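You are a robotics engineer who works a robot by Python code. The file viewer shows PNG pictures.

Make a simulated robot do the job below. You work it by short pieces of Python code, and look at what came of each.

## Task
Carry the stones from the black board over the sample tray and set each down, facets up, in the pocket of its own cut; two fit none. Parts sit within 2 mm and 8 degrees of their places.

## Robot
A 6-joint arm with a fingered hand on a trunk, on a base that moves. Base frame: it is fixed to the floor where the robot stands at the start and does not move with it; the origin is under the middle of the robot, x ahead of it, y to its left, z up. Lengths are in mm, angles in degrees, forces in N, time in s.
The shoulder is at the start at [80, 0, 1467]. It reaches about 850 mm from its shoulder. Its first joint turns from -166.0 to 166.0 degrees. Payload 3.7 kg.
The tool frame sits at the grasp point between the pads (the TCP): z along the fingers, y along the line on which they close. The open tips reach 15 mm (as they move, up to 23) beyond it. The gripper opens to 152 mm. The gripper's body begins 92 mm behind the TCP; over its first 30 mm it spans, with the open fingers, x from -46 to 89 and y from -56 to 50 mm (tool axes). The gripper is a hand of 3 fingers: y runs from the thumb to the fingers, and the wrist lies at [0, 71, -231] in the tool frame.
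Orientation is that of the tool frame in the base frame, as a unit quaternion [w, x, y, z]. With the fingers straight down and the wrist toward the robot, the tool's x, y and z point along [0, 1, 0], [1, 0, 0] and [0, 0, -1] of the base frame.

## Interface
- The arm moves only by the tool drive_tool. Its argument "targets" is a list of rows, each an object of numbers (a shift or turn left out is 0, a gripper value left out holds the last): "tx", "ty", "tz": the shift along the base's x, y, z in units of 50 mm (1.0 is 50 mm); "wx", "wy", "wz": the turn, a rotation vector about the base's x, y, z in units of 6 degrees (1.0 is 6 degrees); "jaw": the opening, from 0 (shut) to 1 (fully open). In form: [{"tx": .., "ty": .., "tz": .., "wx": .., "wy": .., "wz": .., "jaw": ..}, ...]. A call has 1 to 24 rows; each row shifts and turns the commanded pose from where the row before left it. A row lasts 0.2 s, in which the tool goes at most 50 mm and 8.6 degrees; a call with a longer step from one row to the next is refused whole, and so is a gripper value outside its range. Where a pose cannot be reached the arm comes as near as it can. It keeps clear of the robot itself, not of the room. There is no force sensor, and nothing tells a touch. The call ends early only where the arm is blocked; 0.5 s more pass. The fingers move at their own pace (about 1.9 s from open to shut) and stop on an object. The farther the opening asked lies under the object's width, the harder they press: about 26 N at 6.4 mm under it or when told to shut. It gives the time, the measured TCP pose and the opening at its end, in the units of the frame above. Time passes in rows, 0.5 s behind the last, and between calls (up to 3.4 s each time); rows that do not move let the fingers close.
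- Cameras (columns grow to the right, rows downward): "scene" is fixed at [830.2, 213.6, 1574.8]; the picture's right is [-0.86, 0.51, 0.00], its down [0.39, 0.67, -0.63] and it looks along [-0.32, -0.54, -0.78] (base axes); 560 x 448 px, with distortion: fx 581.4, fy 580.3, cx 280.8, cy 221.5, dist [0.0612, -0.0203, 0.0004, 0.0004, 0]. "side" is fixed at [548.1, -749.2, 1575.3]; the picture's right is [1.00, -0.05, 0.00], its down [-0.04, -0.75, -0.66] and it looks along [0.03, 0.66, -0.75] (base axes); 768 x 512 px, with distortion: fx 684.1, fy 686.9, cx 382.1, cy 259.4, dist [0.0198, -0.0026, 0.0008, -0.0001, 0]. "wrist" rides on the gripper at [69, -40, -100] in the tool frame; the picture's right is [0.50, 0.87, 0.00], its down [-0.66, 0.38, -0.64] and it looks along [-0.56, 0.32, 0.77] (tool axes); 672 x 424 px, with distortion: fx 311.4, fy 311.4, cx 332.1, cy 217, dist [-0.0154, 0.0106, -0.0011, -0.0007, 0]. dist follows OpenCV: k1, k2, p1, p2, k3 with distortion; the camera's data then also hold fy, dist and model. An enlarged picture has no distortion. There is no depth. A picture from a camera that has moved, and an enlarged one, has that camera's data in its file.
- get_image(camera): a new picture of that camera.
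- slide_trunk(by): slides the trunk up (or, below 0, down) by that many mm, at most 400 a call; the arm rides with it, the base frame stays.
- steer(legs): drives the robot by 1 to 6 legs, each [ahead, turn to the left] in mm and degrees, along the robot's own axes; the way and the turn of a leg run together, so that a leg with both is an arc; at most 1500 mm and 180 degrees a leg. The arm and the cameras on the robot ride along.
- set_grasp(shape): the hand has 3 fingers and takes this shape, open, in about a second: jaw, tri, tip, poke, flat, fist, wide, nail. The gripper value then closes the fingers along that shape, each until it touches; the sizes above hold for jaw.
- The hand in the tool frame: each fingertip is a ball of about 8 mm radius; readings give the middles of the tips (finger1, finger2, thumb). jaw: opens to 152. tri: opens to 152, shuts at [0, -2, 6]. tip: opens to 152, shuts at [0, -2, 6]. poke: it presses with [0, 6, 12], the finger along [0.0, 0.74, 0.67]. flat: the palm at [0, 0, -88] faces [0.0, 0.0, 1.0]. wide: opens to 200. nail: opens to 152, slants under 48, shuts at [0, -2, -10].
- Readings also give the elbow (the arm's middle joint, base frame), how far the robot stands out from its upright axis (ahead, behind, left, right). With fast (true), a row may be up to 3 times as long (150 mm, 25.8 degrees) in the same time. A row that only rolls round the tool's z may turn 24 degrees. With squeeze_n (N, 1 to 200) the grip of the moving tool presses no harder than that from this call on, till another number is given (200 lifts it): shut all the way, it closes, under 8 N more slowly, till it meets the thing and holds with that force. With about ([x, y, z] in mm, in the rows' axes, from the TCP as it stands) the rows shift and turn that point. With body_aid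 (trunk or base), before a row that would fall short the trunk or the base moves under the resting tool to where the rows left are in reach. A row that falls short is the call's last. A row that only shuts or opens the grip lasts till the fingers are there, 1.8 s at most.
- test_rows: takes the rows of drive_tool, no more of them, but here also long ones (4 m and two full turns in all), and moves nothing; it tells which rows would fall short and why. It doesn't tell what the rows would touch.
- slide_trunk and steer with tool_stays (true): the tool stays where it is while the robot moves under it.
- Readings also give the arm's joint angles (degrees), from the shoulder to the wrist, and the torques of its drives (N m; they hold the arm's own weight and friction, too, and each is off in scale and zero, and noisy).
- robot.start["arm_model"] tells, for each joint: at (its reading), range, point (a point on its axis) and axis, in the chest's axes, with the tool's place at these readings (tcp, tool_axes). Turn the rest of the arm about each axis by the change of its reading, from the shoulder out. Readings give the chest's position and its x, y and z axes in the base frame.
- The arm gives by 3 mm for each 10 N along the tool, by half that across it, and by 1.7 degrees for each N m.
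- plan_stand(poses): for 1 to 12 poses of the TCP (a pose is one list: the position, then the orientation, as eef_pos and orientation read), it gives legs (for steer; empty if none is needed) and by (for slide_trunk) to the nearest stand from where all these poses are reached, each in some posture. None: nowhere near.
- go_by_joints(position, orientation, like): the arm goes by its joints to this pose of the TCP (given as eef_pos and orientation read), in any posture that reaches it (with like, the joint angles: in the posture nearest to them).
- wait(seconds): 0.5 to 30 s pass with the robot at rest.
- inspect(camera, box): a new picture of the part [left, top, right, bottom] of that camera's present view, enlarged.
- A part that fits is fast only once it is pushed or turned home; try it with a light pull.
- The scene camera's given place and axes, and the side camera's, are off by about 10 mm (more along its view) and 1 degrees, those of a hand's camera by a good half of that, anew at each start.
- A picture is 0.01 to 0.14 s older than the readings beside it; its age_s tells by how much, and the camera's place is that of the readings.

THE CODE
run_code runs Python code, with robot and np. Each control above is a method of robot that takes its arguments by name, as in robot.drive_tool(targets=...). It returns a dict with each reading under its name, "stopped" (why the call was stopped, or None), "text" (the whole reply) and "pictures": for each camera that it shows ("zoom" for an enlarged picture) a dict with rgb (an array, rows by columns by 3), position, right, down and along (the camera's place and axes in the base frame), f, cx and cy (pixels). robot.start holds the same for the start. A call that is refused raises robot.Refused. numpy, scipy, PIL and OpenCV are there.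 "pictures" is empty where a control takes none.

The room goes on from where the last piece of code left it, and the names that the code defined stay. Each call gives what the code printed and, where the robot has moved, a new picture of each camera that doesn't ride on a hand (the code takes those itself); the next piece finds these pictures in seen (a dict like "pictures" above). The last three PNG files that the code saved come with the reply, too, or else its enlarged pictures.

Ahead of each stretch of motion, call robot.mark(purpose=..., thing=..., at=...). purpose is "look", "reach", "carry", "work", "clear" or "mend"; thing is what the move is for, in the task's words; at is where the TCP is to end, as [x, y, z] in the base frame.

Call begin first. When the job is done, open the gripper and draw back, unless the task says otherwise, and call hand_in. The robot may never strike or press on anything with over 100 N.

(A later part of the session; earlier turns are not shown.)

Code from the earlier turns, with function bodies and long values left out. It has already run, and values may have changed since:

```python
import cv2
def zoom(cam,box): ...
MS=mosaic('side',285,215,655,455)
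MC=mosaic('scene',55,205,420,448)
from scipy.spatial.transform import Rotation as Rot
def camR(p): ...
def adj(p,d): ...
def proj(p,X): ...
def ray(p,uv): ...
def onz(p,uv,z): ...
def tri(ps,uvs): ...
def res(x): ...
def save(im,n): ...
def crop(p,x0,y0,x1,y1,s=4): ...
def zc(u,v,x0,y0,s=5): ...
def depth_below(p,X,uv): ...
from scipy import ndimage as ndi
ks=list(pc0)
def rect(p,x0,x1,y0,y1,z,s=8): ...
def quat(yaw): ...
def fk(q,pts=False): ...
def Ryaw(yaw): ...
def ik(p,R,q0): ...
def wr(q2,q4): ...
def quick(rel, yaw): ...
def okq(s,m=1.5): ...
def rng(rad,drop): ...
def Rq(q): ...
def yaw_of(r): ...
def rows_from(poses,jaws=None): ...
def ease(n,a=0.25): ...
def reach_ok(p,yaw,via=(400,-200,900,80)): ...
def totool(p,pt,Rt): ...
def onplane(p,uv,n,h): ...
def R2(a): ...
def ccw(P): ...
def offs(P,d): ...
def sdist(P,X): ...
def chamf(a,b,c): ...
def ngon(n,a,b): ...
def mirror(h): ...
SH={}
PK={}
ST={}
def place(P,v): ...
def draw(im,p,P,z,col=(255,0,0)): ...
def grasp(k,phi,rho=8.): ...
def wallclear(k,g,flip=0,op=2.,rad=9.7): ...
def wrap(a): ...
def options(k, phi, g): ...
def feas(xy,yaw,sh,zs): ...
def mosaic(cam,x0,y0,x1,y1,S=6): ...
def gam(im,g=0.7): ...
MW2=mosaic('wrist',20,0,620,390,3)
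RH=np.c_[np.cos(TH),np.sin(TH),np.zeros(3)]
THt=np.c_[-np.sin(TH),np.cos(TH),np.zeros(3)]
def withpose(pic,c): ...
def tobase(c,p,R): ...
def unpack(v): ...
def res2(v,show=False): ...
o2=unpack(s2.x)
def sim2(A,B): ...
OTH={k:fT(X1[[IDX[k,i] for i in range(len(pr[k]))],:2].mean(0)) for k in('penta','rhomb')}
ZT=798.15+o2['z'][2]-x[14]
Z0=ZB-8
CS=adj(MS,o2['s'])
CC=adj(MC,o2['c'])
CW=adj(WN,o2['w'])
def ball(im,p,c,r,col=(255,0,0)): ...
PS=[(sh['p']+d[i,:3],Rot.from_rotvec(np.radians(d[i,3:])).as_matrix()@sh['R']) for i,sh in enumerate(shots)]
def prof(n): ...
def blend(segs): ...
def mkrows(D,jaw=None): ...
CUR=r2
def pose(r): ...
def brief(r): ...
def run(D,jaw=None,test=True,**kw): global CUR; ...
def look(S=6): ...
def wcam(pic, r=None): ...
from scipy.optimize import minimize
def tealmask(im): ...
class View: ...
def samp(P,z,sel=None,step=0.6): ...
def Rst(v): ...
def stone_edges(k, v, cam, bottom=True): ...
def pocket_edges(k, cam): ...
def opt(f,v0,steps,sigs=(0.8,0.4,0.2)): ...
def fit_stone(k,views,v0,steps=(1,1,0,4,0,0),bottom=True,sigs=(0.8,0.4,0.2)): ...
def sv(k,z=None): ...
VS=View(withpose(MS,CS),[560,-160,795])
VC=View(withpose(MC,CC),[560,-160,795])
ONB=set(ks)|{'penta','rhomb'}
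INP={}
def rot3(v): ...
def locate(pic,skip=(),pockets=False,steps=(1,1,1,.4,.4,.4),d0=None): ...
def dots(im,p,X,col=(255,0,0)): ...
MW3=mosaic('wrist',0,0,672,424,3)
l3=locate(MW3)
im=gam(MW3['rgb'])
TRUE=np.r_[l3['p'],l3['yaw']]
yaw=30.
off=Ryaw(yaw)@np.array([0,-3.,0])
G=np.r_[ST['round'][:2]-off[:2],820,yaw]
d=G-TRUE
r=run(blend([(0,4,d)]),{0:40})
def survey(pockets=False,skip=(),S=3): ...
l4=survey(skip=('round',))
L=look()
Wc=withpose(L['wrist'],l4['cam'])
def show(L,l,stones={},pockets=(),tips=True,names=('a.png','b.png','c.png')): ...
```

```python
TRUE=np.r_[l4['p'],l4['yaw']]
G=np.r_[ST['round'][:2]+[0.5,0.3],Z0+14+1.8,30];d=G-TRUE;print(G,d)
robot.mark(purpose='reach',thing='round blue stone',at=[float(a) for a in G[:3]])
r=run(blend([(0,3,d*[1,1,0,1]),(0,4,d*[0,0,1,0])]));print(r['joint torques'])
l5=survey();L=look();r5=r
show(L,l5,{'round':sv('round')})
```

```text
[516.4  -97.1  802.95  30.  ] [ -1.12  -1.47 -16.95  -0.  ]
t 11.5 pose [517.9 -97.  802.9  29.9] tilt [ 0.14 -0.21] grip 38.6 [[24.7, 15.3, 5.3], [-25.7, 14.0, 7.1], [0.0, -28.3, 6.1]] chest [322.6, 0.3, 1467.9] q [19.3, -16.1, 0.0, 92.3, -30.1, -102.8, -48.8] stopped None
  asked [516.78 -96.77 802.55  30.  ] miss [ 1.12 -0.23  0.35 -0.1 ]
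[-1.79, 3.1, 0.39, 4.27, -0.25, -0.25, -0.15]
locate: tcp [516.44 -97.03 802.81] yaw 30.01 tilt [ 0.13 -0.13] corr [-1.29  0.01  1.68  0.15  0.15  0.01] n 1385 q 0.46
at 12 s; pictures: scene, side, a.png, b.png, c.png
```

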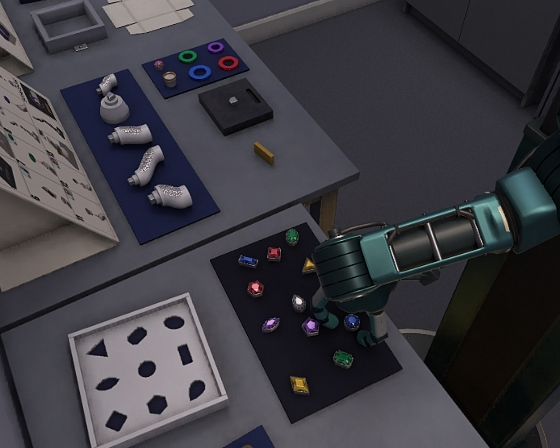

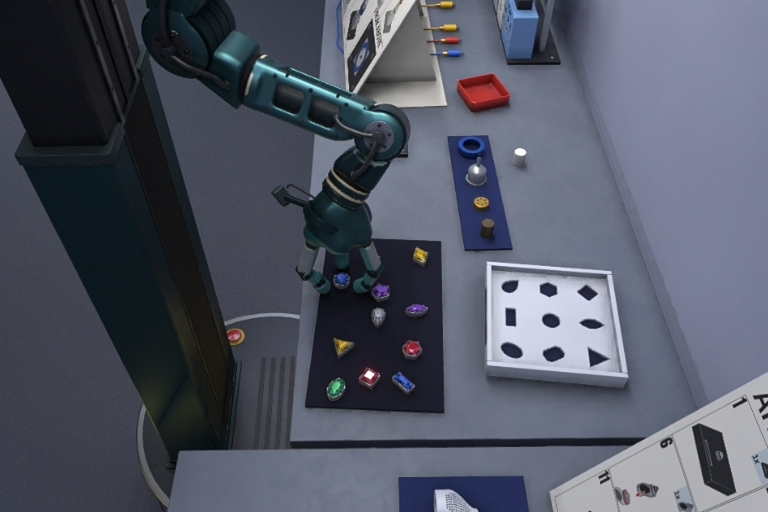

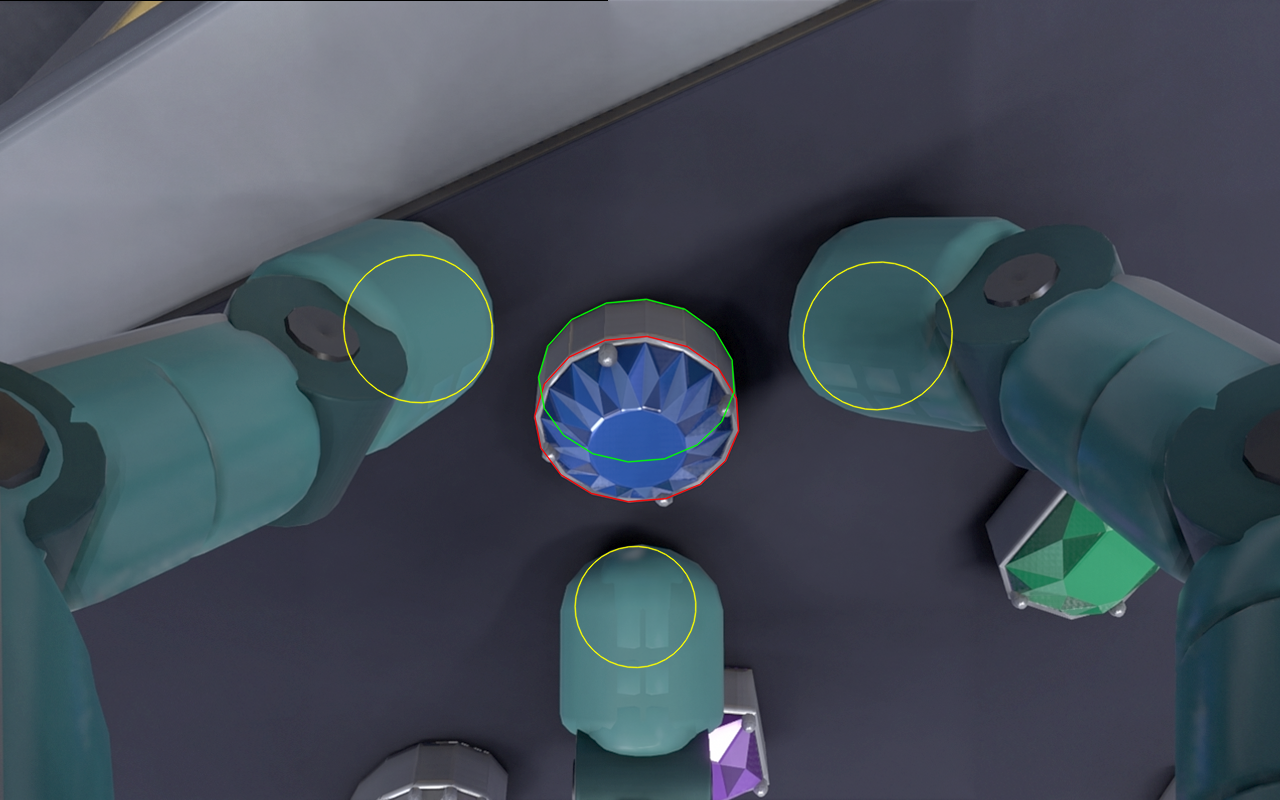

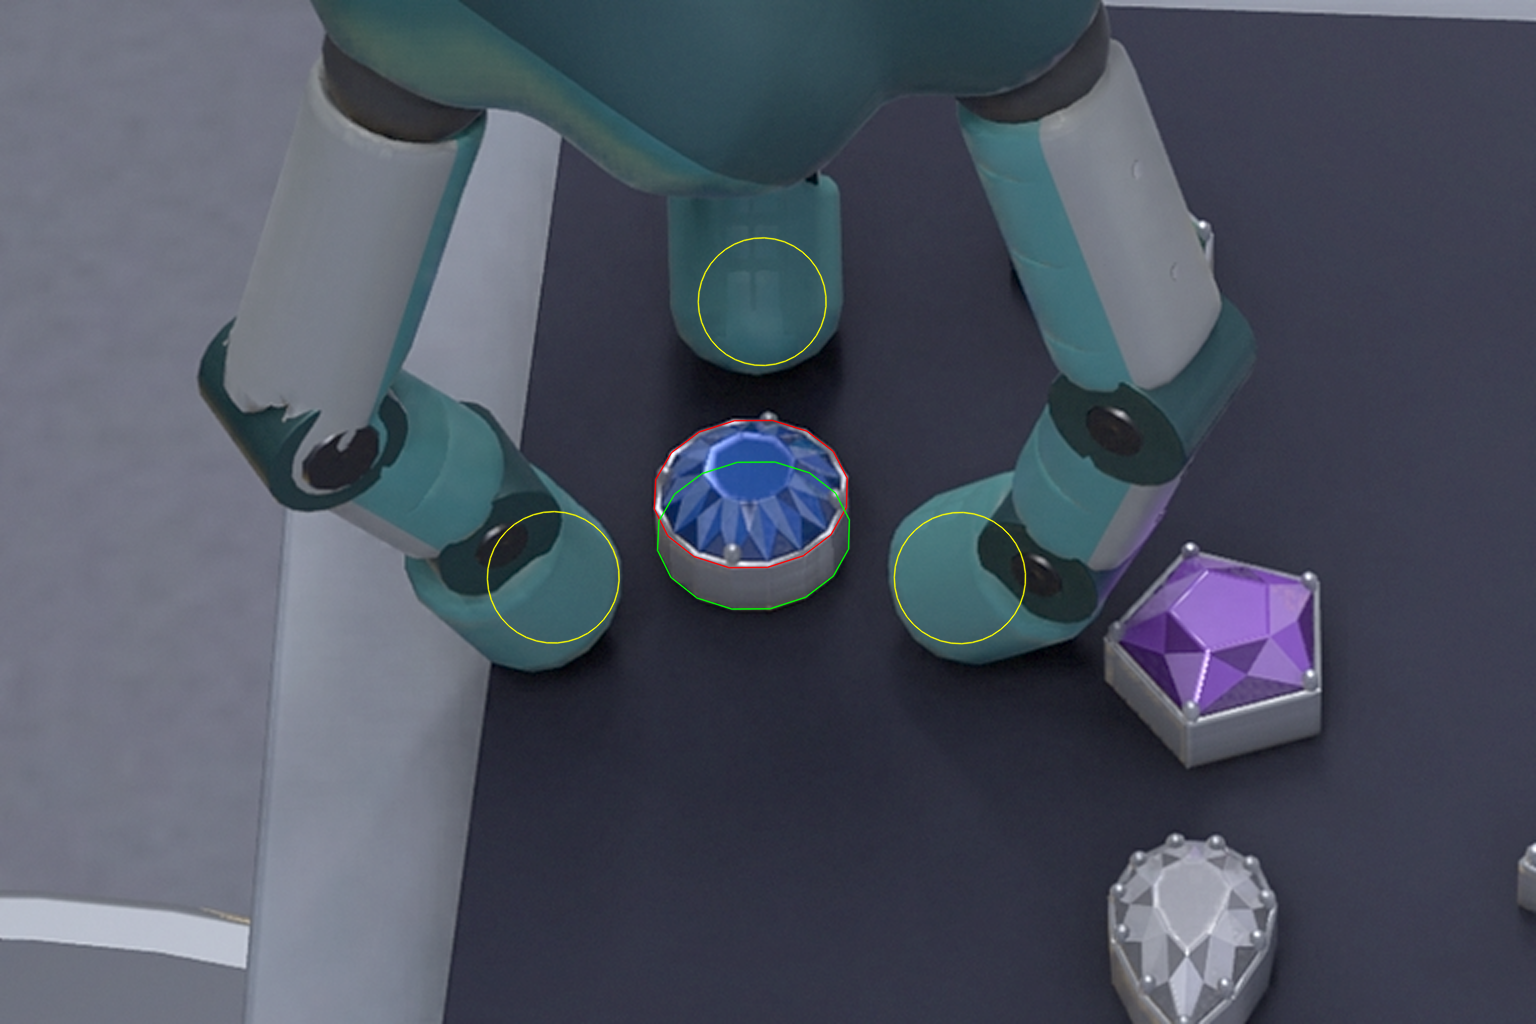

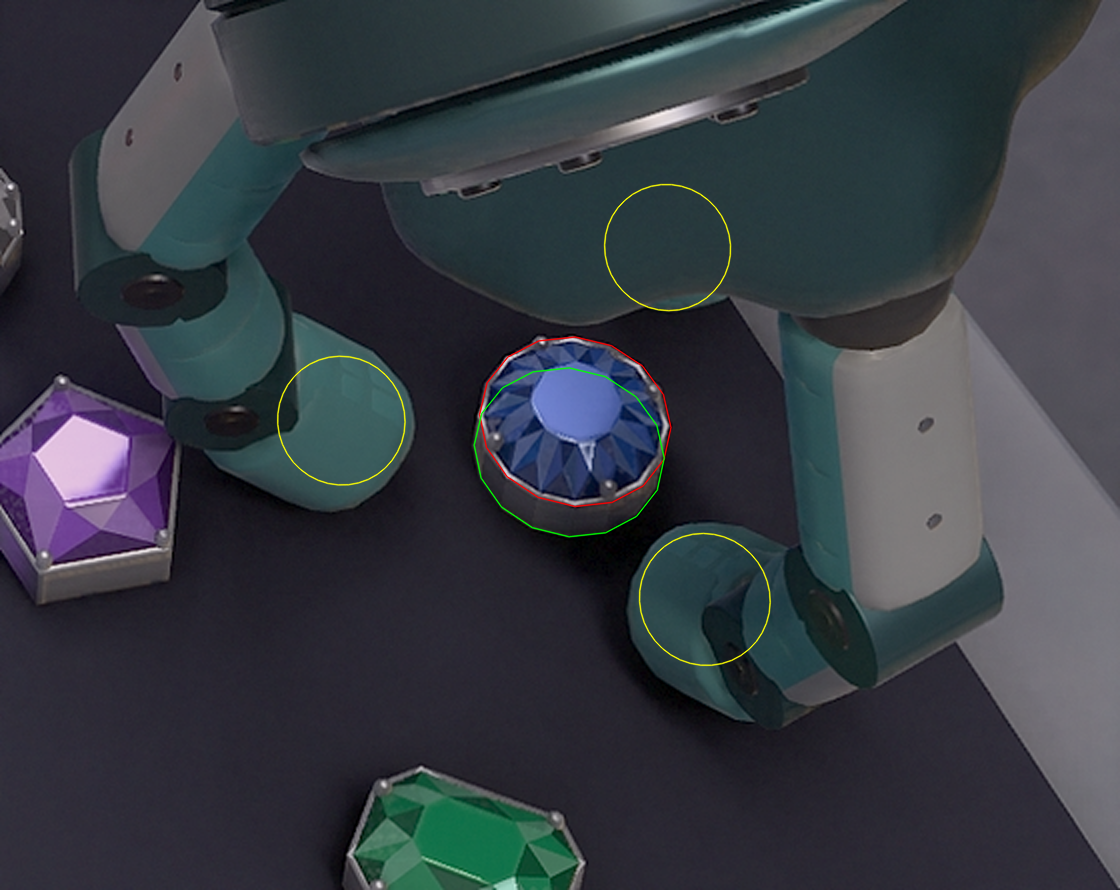

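```python
r=robot.drive_tool(targets=[dict(jaw=0.)],squeeze_n=5);CUR=r;brief(r)
l6=survey(skip=('round',));L=look();r6=r
def views(L,l,at): return [View(withpose(L['wrist'],l['cam']),at),View(L['side'],at),View(L['scene'],at)]
VV=views(L,l6,sv('round')[:3]);v,s=fit_stone('round',VV,sv('round'),sigs=(1.5,.8,.4,.2));print(v,s)
show(L,l6,{'round':v})
```

```text
t 13.0 pose [517.9 -97.1 802.7  30. ] tilt [ 0.08 -0.31] grip 18.5 [[14.9, 9.1, 6.1], [-14.9, 9.1, 6.6], [0.2, -16.6, 5.7]] chest [322.5, 0.4, 1467.8] q [19.3, -16.1, 0.0, 92.3, -30.1, -102.8, -48.8] stopped None
locate: tcp [516.56 -97.16 802.54] yaw 30.02 tilt [ 0.15 -0.16] corr [-1.21 -0.12  1.58  0.14  0.15  0.  ] n 1253 q 0.35
[516.67 -96.66 787.15  78.03   0.     0.  ] 207.53201126991422
at 13 s; pictures: scene, side, a.png, b.png, c.png
```

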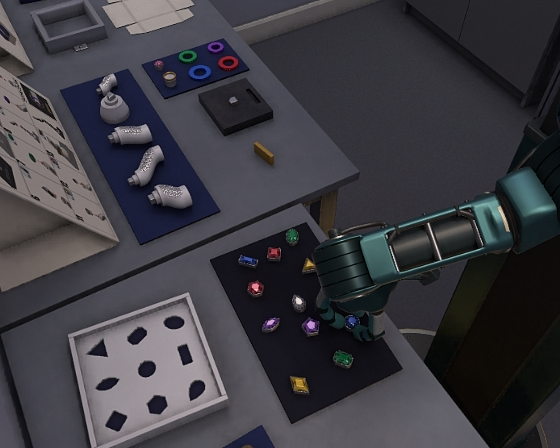

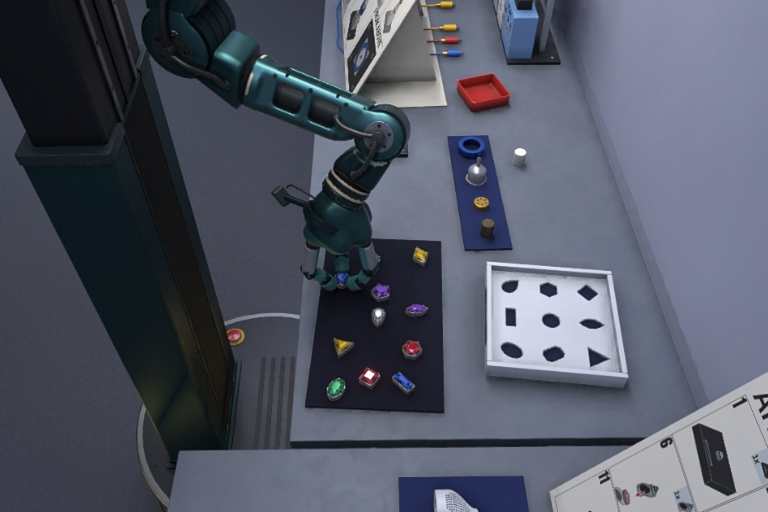

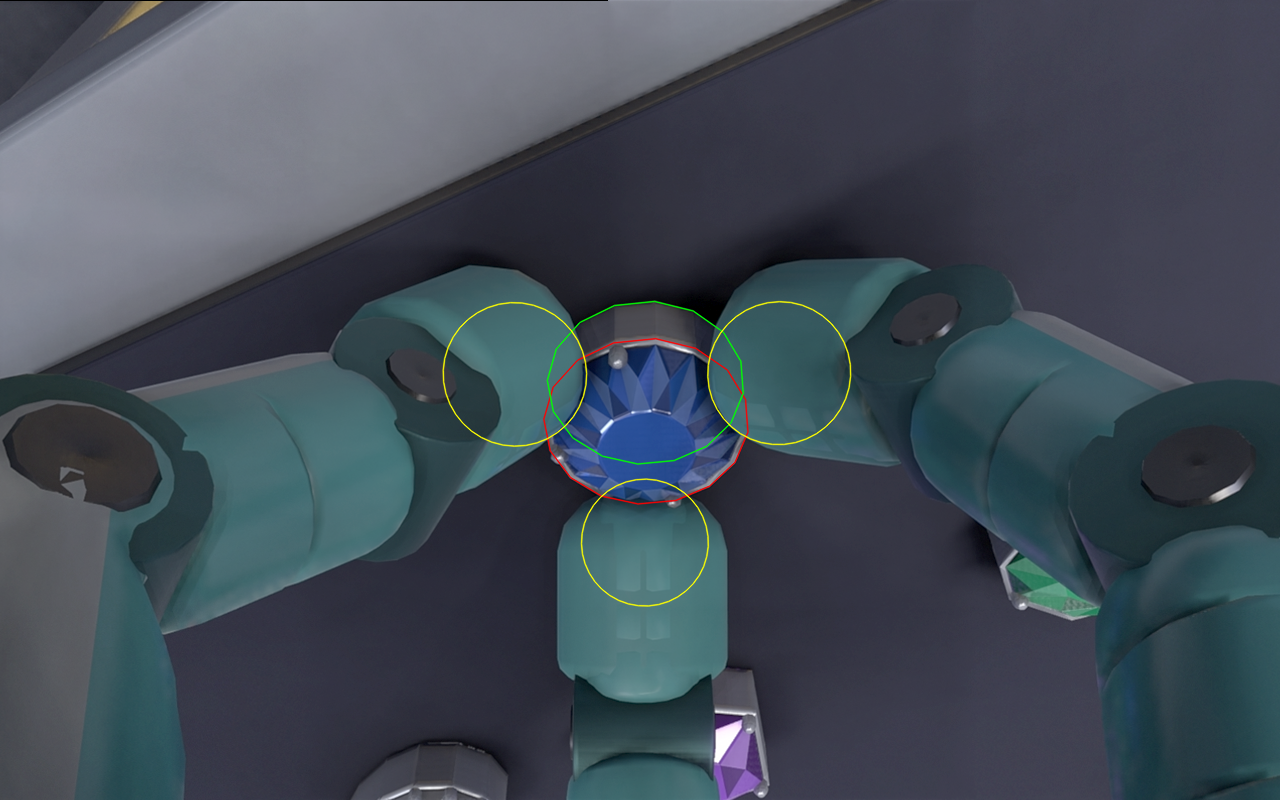

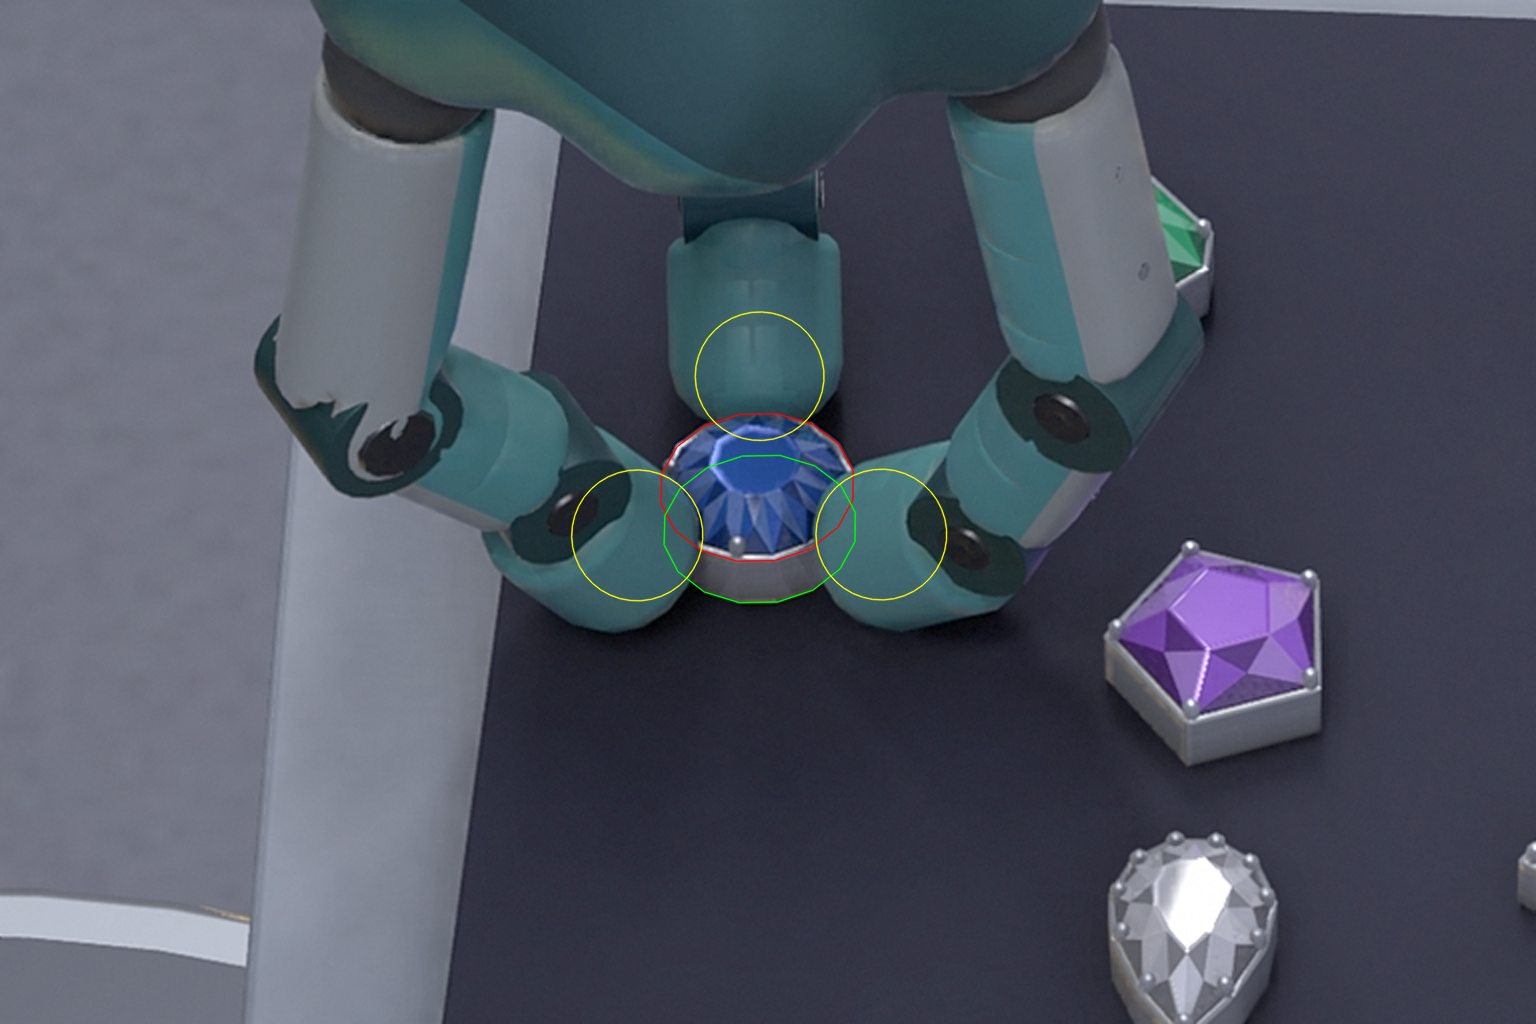

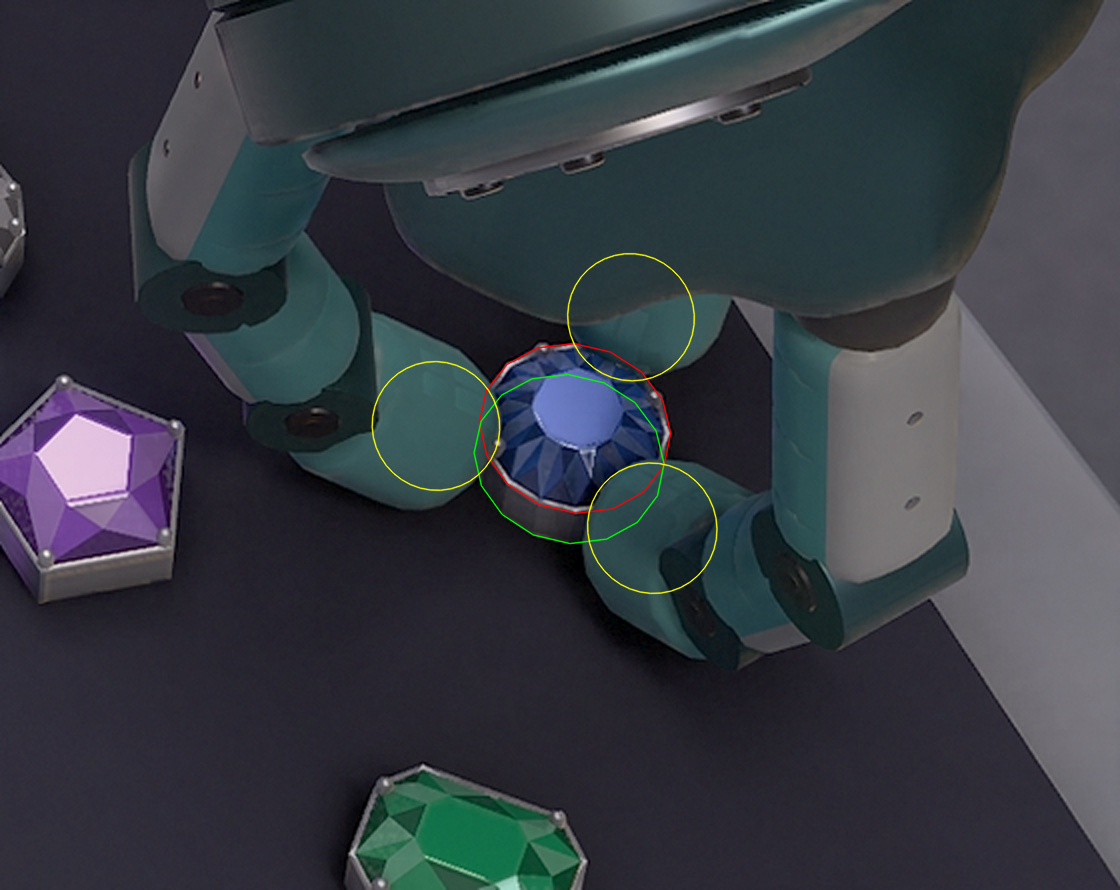

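```python
def tolocal(v,l):
    Rr=l['R'].T@Rst(v);return dict(p=l['R'].T@(v[:3]-l['p']),R=Rr)
def toworld(h,l):
    Rr=l['R']@h['R'];n=Rr[:,2];tl=np.cross([0,0,1],n);Rz=Rot.from_rotvec(-tl).as_matrix()@Rr
    return np.r_[l['p']+l['R']@h['p'],np.degrees(np.arctan2(Rz[1,0],Rz[0,0])),np.degrees(tl[:2])]
HOLD=tolocal(v,l6);print(HOLD['p']);ONB.discard('round');L6=L
robot.mark(purpose='carry',thing='round blue stone',at=[float(PK['round'][0]),float(PK['round'][1]),812.])
r=run(np.array([[0,0,3,0],[0,0,7,0],[0,0,7,0],[0,0,3,0.]]))
l7=survey();L=look()
v0=toworld(HOLD,l7);VV=views(L,l7,v0[:3]);v,s=fit_stone('round',VV,v0,(1,1,1,4,4,4),sigs=(.8,.4,.2));print(v0,v,s)
show(L,l7,{'round':v0})
```

```text
[ 0.43  0.33 15.39]
t 14.1 pose [516.1  -97.2  822.5   29.84] tilt [ 0.14 -0.21] grip 18.5 [[15.7, 8.7, 6.3], [-14.9, 9.1, 6.6], [0.2, -16.6, 5.7]] chest [322.6, 0.4, 1467.9] q [19.7, -17.2, 0.0, 97.6, -30.8, -106.2, -51.3] stopped None
  asked [517.9 -97.1 822.7  30. ] miss [-1.8  -0.1  -0.2  -0.16]
locate: tcp [516.   -98.26 821.9 ] yaw 30.01 tilt [ 0.2  -0.19] corr [-0.19 -0.76  1.09  0.05  0.01  0.04] n 1095 q 0.40
[516.12 -97.77 806.51  78.02  -0.03  -0.05] [516.12 -97.75 806.29  80.95  -0.96  -0.11] 204.08323927332034
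at 14 s; pictures: scene, side, a.png, b.png, c.png
```

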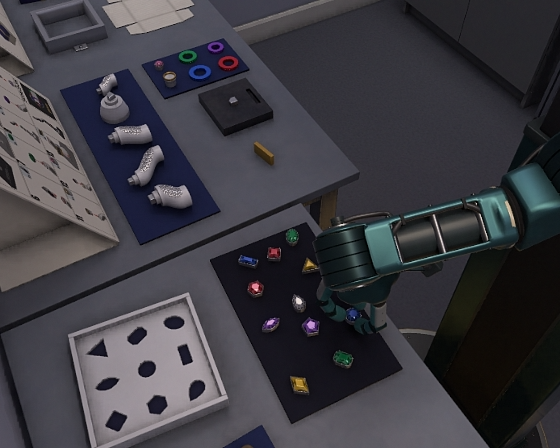

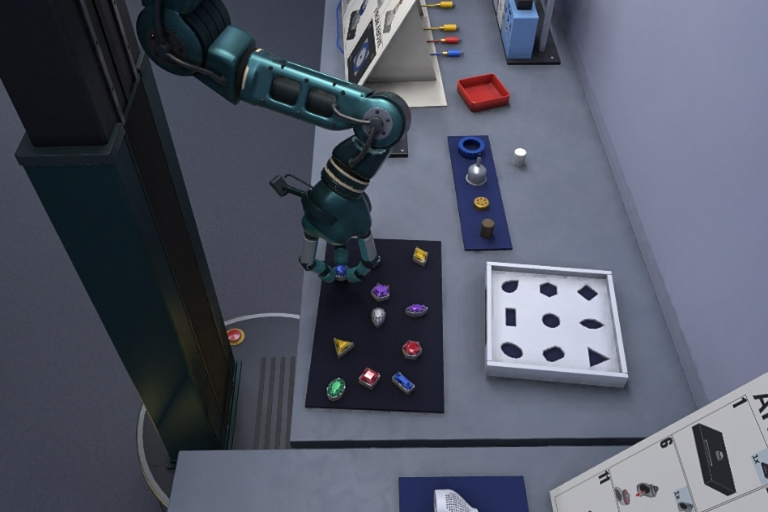

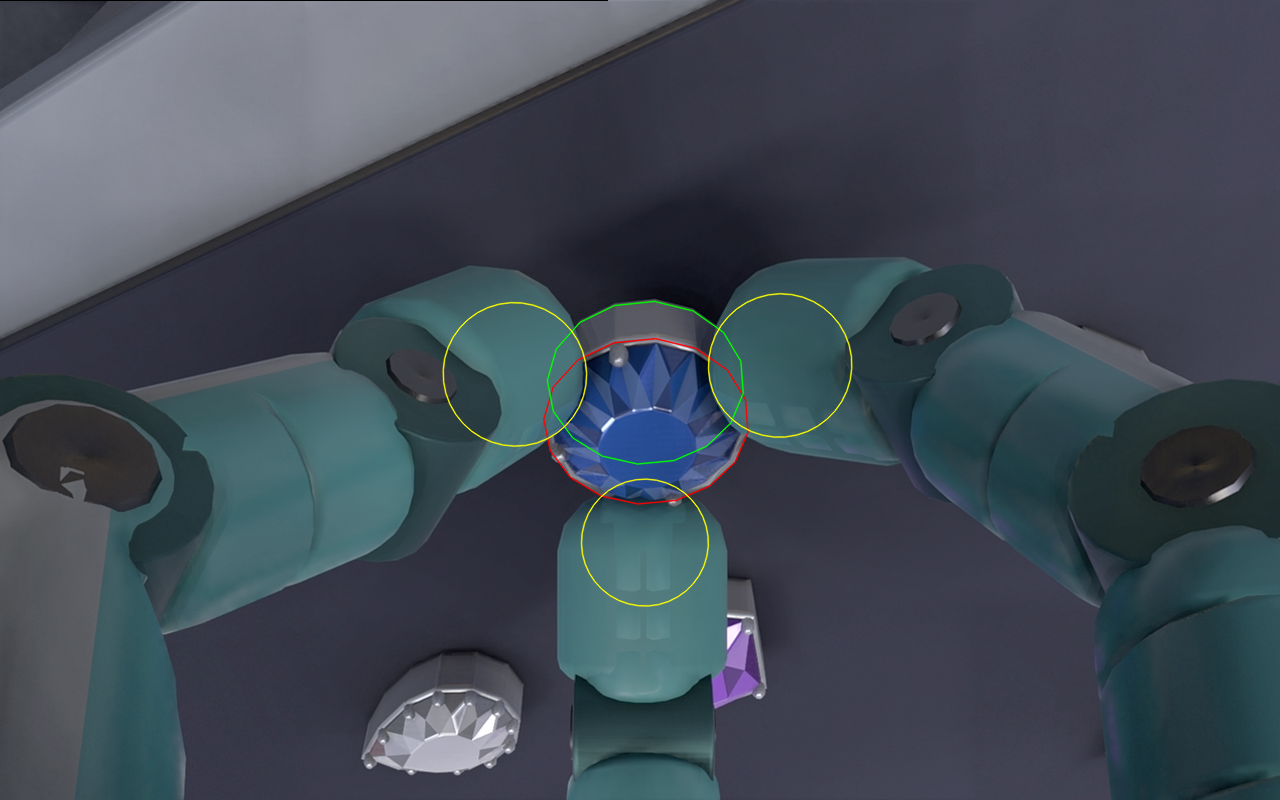

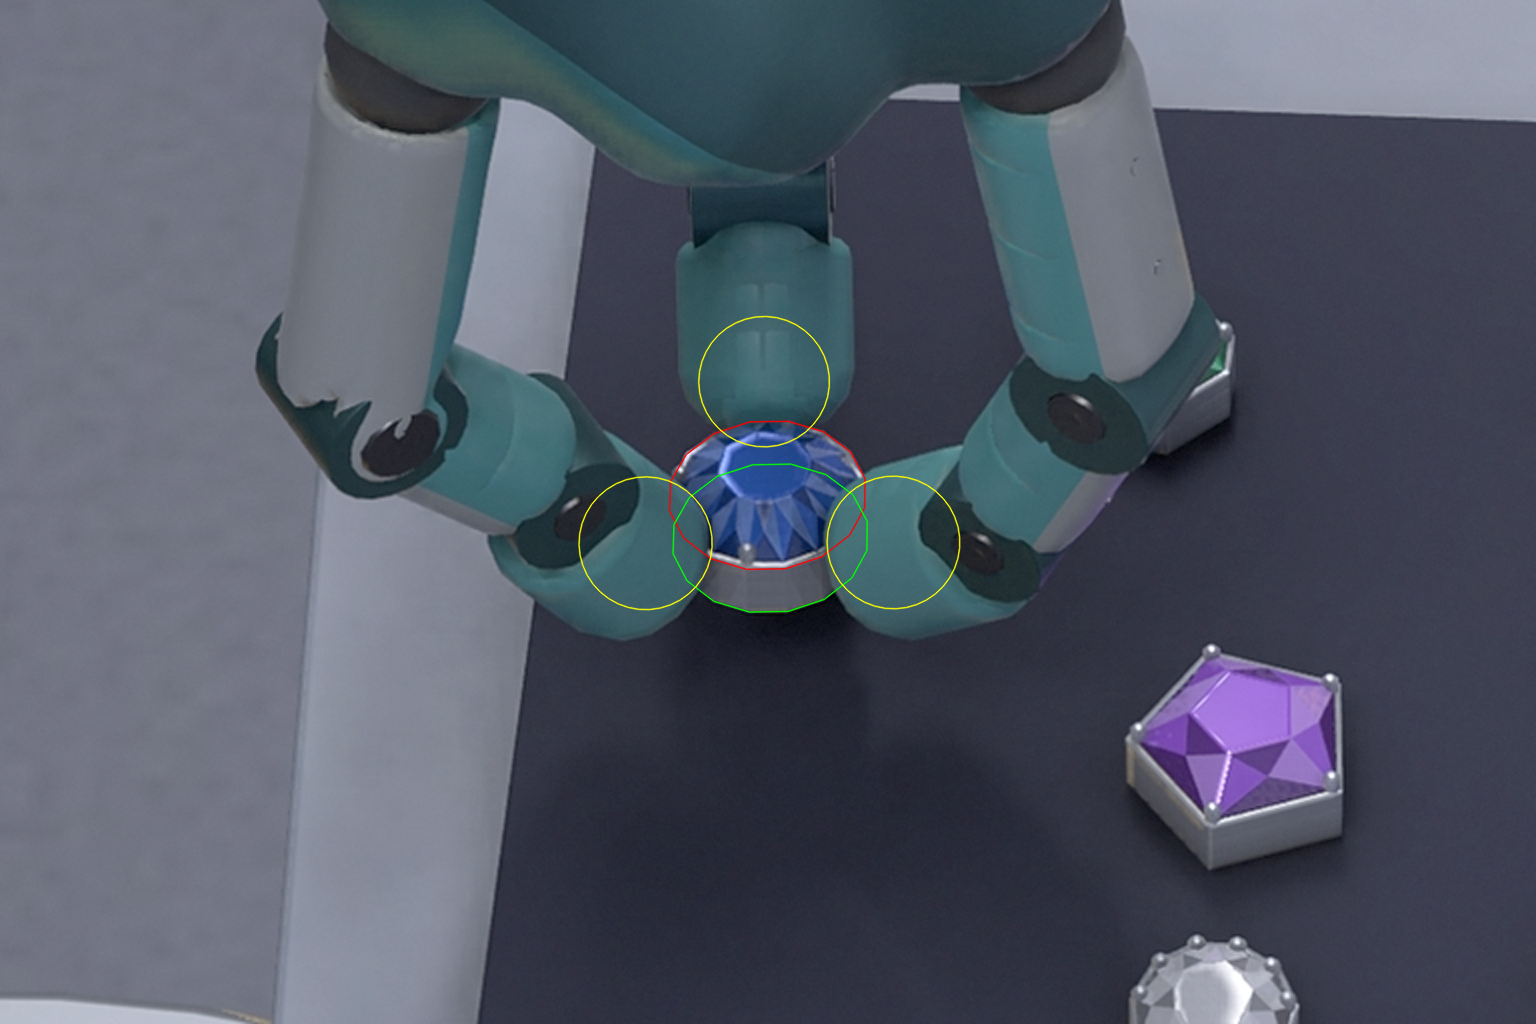

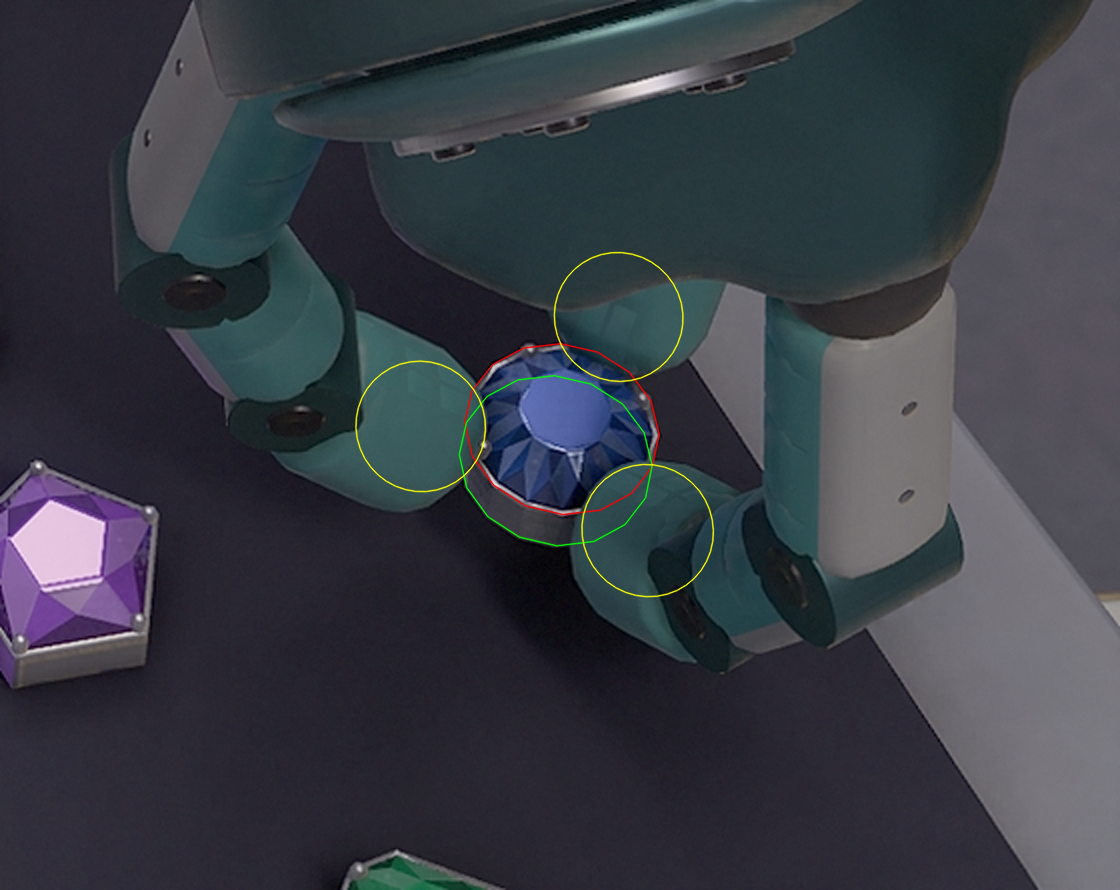

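```python
def aim(k,l,hold,ang,zb):
    v=toworld(hold,l);dyaw=ang-v[3];off=R2(dyaw)@(v[:2]-l['p'][:2])
    return np.r_[PK[k][:2]-off-l['p'][:2],zb-v[2],dyaw]
def near(a,ref,n): s=360/n;return a+s*np.round((ref-a)/s)
ANG=near(PK['round'][2],150,16);d=aim('round',l7,HOLD,ANG,ZT+6);print(ANG,d)
up=838-l7['p'][2]
D=blend([(0,4,[0,0,up,0]),(0,12,d*[1,1,0,1]),(10,4,[0,0,d[2]-up,0])]);print(np.abs(D).max(0),(np.cumsum(D,0)+np.r_[l7['p'],30]))
r=run(D)
l8=survey(pockets=True,skip=('round',));L=look()
v0=toworld(HOLD,l8);VV=views(L,l8,v0[:3]);v,s=fit_stone('round',VV,v0,(1,1,1,4,0,0),bottom=False,sigs=(.5,.3,.2));print(v0,v,s,PK['round'])
show(L,l8,{'round':v0},ks,tips=False)
```

```text
149.49334528965903 [294.32 -86.31  -2.86  71.47]
[28.8   8.45  6.71  6.99] [[ 525.42 -101.03  824.25   32.29]
 [ 547.94 -107.63  829.95   37.76]
 [ 576.75 -116.08  835.65   44.75]
 [ 605.55 -124.52  838.     51.75]
 [ 634.35 -132.97  838.     58.74]
 [ 663.16 -141.42  838.     65.73]
 [ 691.96 -149.86  838.     72.73]
 [ 720.77 -158.31  838.     79.72]
 [ 749.57 -166.76  838.     86.72]
 [ 778.37 -175.2   838.     93.71]
 [ 800.89 -181.81  835.24   99.18]
 [ 810.32 -184.57  828.52  101.47]
 [ 810.32 -184.57  821.81  101.47]
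 [ 810.32 -184.57  819.04  101.47]]
t 17.3 pose [ 811.7  -183.4   818.6   101.36] tilt [0.22 0.14] grip 18.2 [[15.1, 9.2, 6.0], [-14.7, 8.4, 5.6], [0.2, -16.6, 5.7]] chest [322.7, 0.3, 1467.9] q [16.2, 25.1, 0.0, 44.7, -42.7, -57.0, -97.4] stopped None
  asked [ 810.42 -183.51  819.64  101.31] miss [ 1.28  0.11 -1.04  0.05]
locate: tcp [ 811.16 -182.7   818.76] yaw 101.49 tilt [0.09 0.23] corr [-0.56 -0.64 -0.21  0.22  0.06  0.11] n 1637 q 0.68
[ 810.7  -182.4   803.37  149.5     0.14    0.1 ] [ 810.62 -182.53  802.98  149.14    0.14    0.1 ] 102.55584039899139 [ 809.9  -184.3    -8.01]
at 17 s; pictures: scene, side, a.png, b.png, c.png
```

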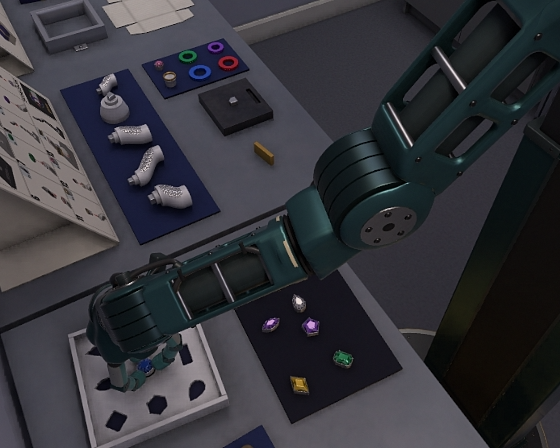

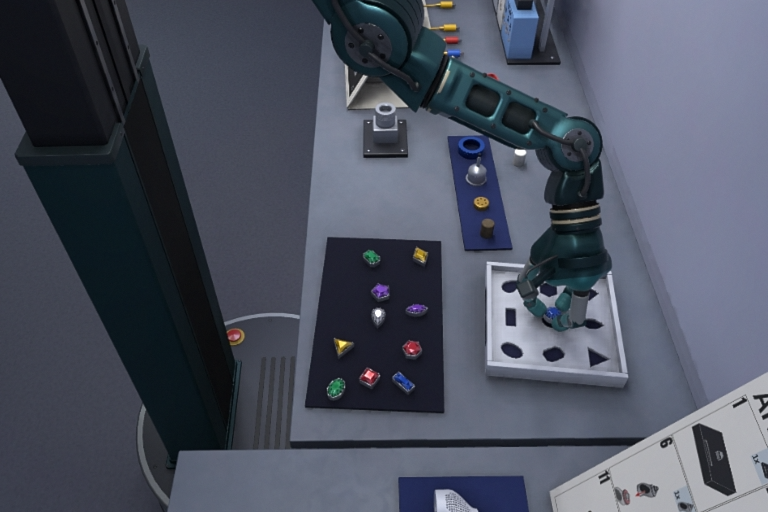

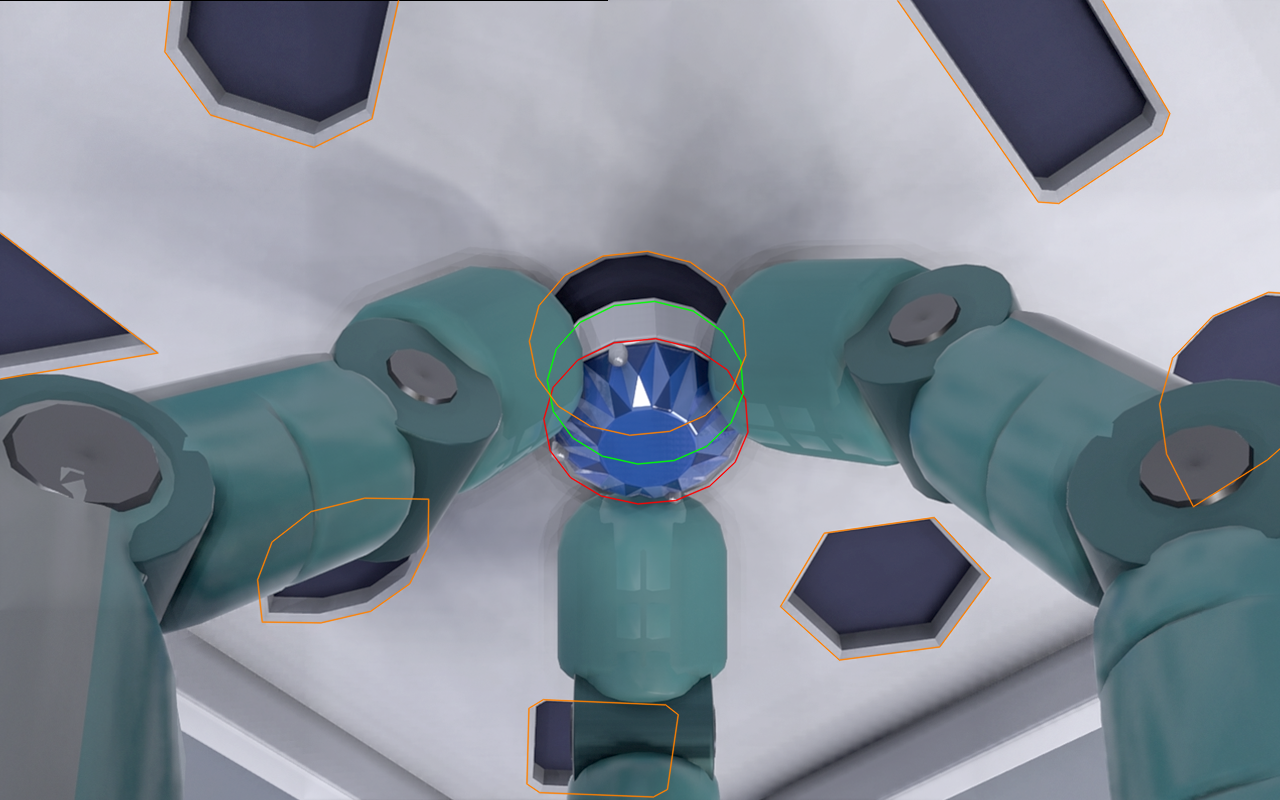

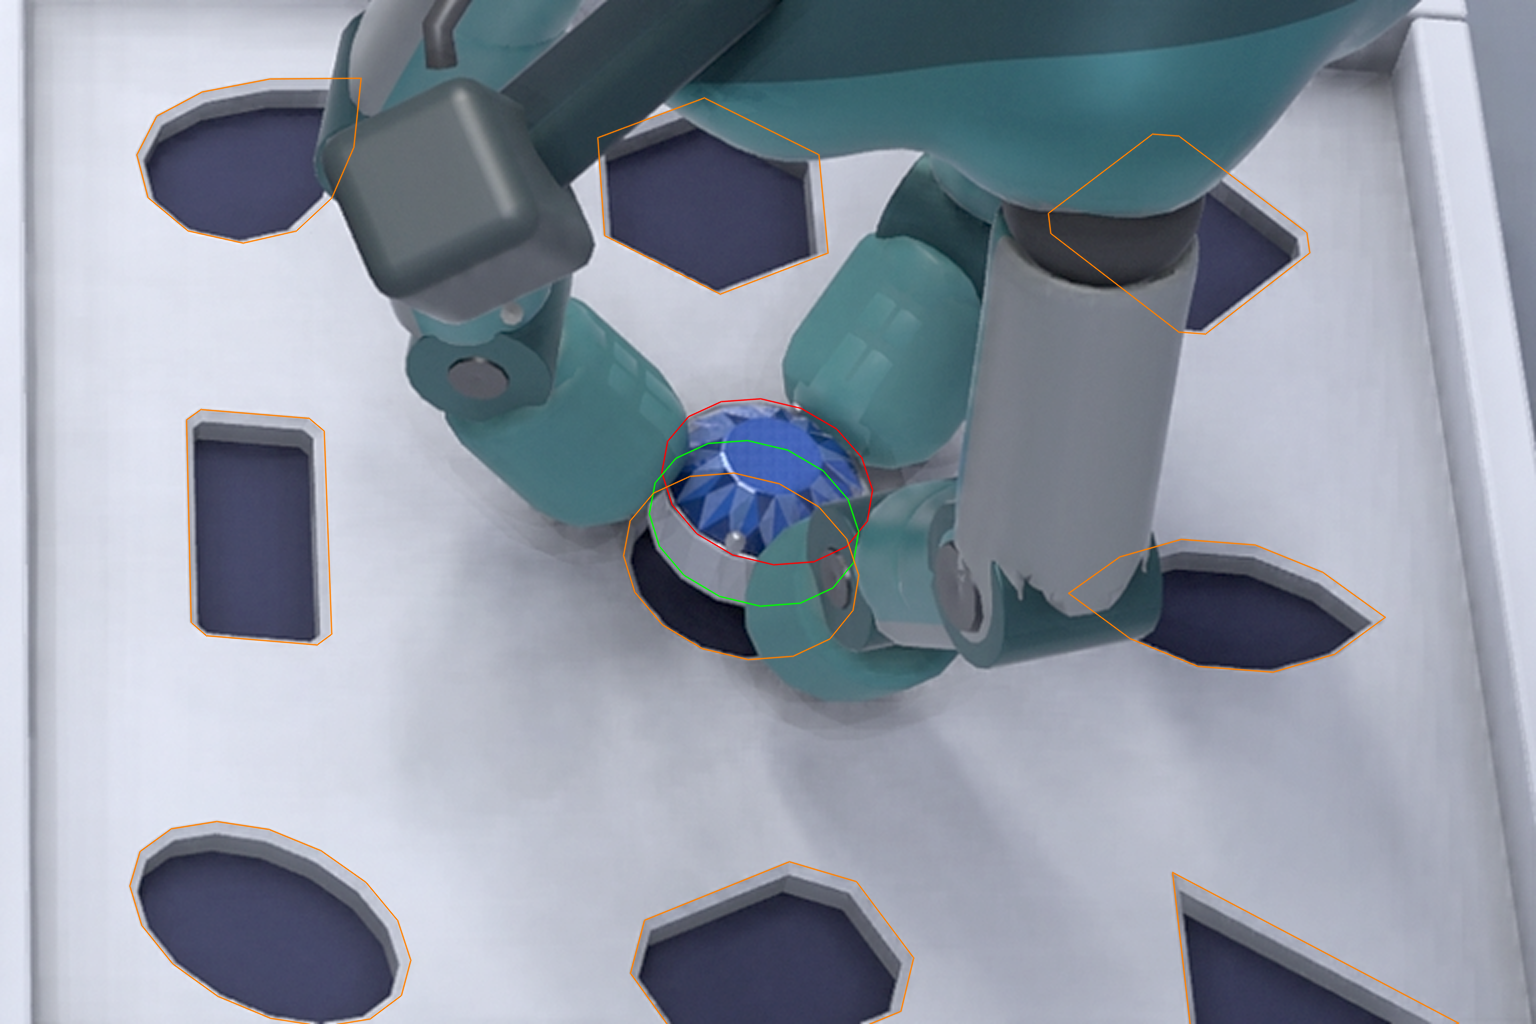

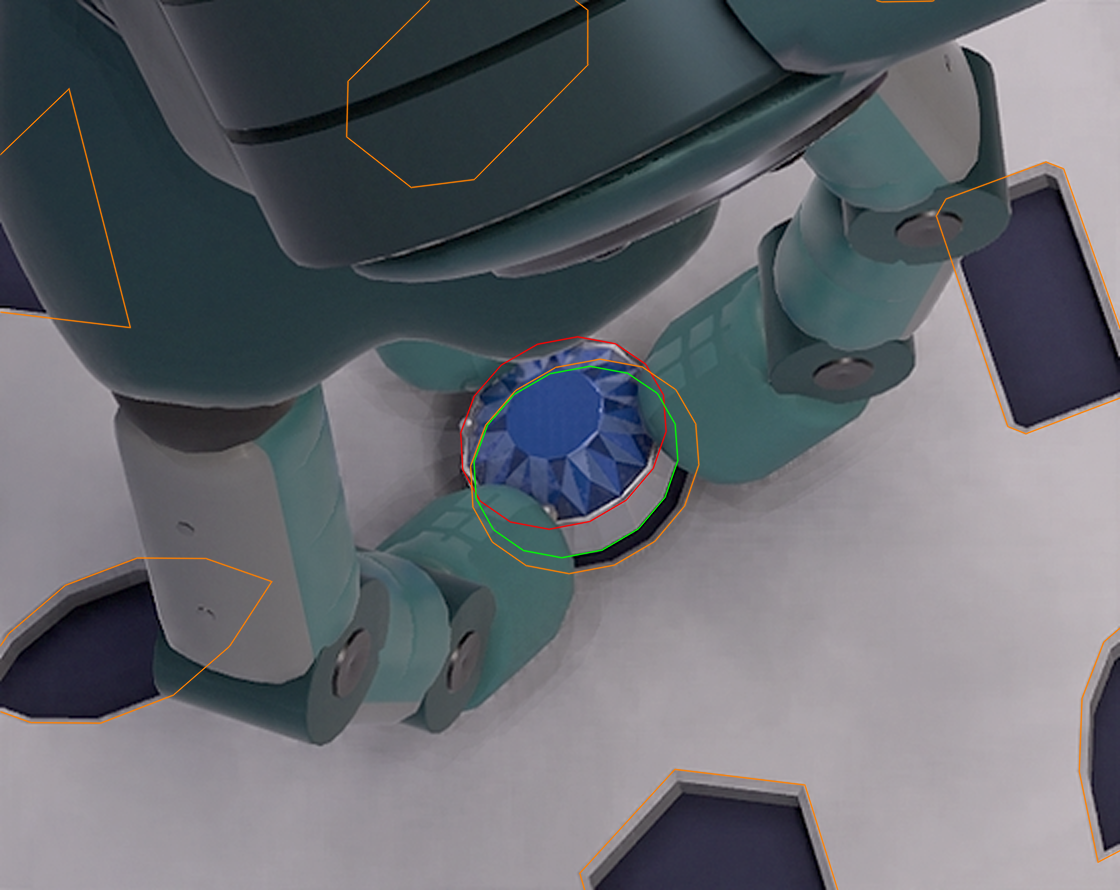

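```python
d=np.r_[PK['round'][:2]-[810.65,-182.45],ZT+0.3-803.1,0];print(d)
r=run(blend([(0,2,d*[1,1,0,1]),(0,3,d*[0,0,1,0])]))
l9=survey(pockets=True,skip=('round',));L=look()
v0=toworld(HOLD,l9);VV=views(L,l9,v0[:3]);v,s=fit_stone('round',VV,v0,(1,1,1,4,0,0),bottom=False,sigs=(.5,.3,.2));print(v0,v,s,PK['round'],'moved',l9['p']-l8['p'])
show(L,l9,{'round':v0},['round'],tips=False)
```

```text
[-0.75 -1.85 -5.15  0.  ]
t 18.3 pose [ 811.6  -185.6   814.    101.36] tilt [0.1  0.13] grip 18.6 [[15.1, 9.2, 6.0], [-14.7, 8.4, 5.6], [0.3, -18.0, 6.5]] chest [322.7, 0.3, 1467.9] q [16.5, 26.1, 0.0, 41.6, -43.7, -55.3, -95.9] stopped None
  asked [ 810.95 -185.25  813.45  101.36] miss [ 0.65 -0.35  0.55 -0.  ]
locate: tcp [ 810.85 -184.68  813.31] yaw 101.46 tilt [0.03 0.26] corr [-0.11  0.2   1.32  0.14  0.14  0.1 ] n 1590 q 0.68
[ 810.37 -184.37  797.92  149.48    0.17    0.16] [ 810.56 -184.76  797.32  150.61    0.17    0.16] 96.11845033273848 [ 809.9  -184.3    -8.01] moved [-0.32 -1.97 -5.45]
at 18 s; pictures: scene, side, a.png, b.png, c.png
```

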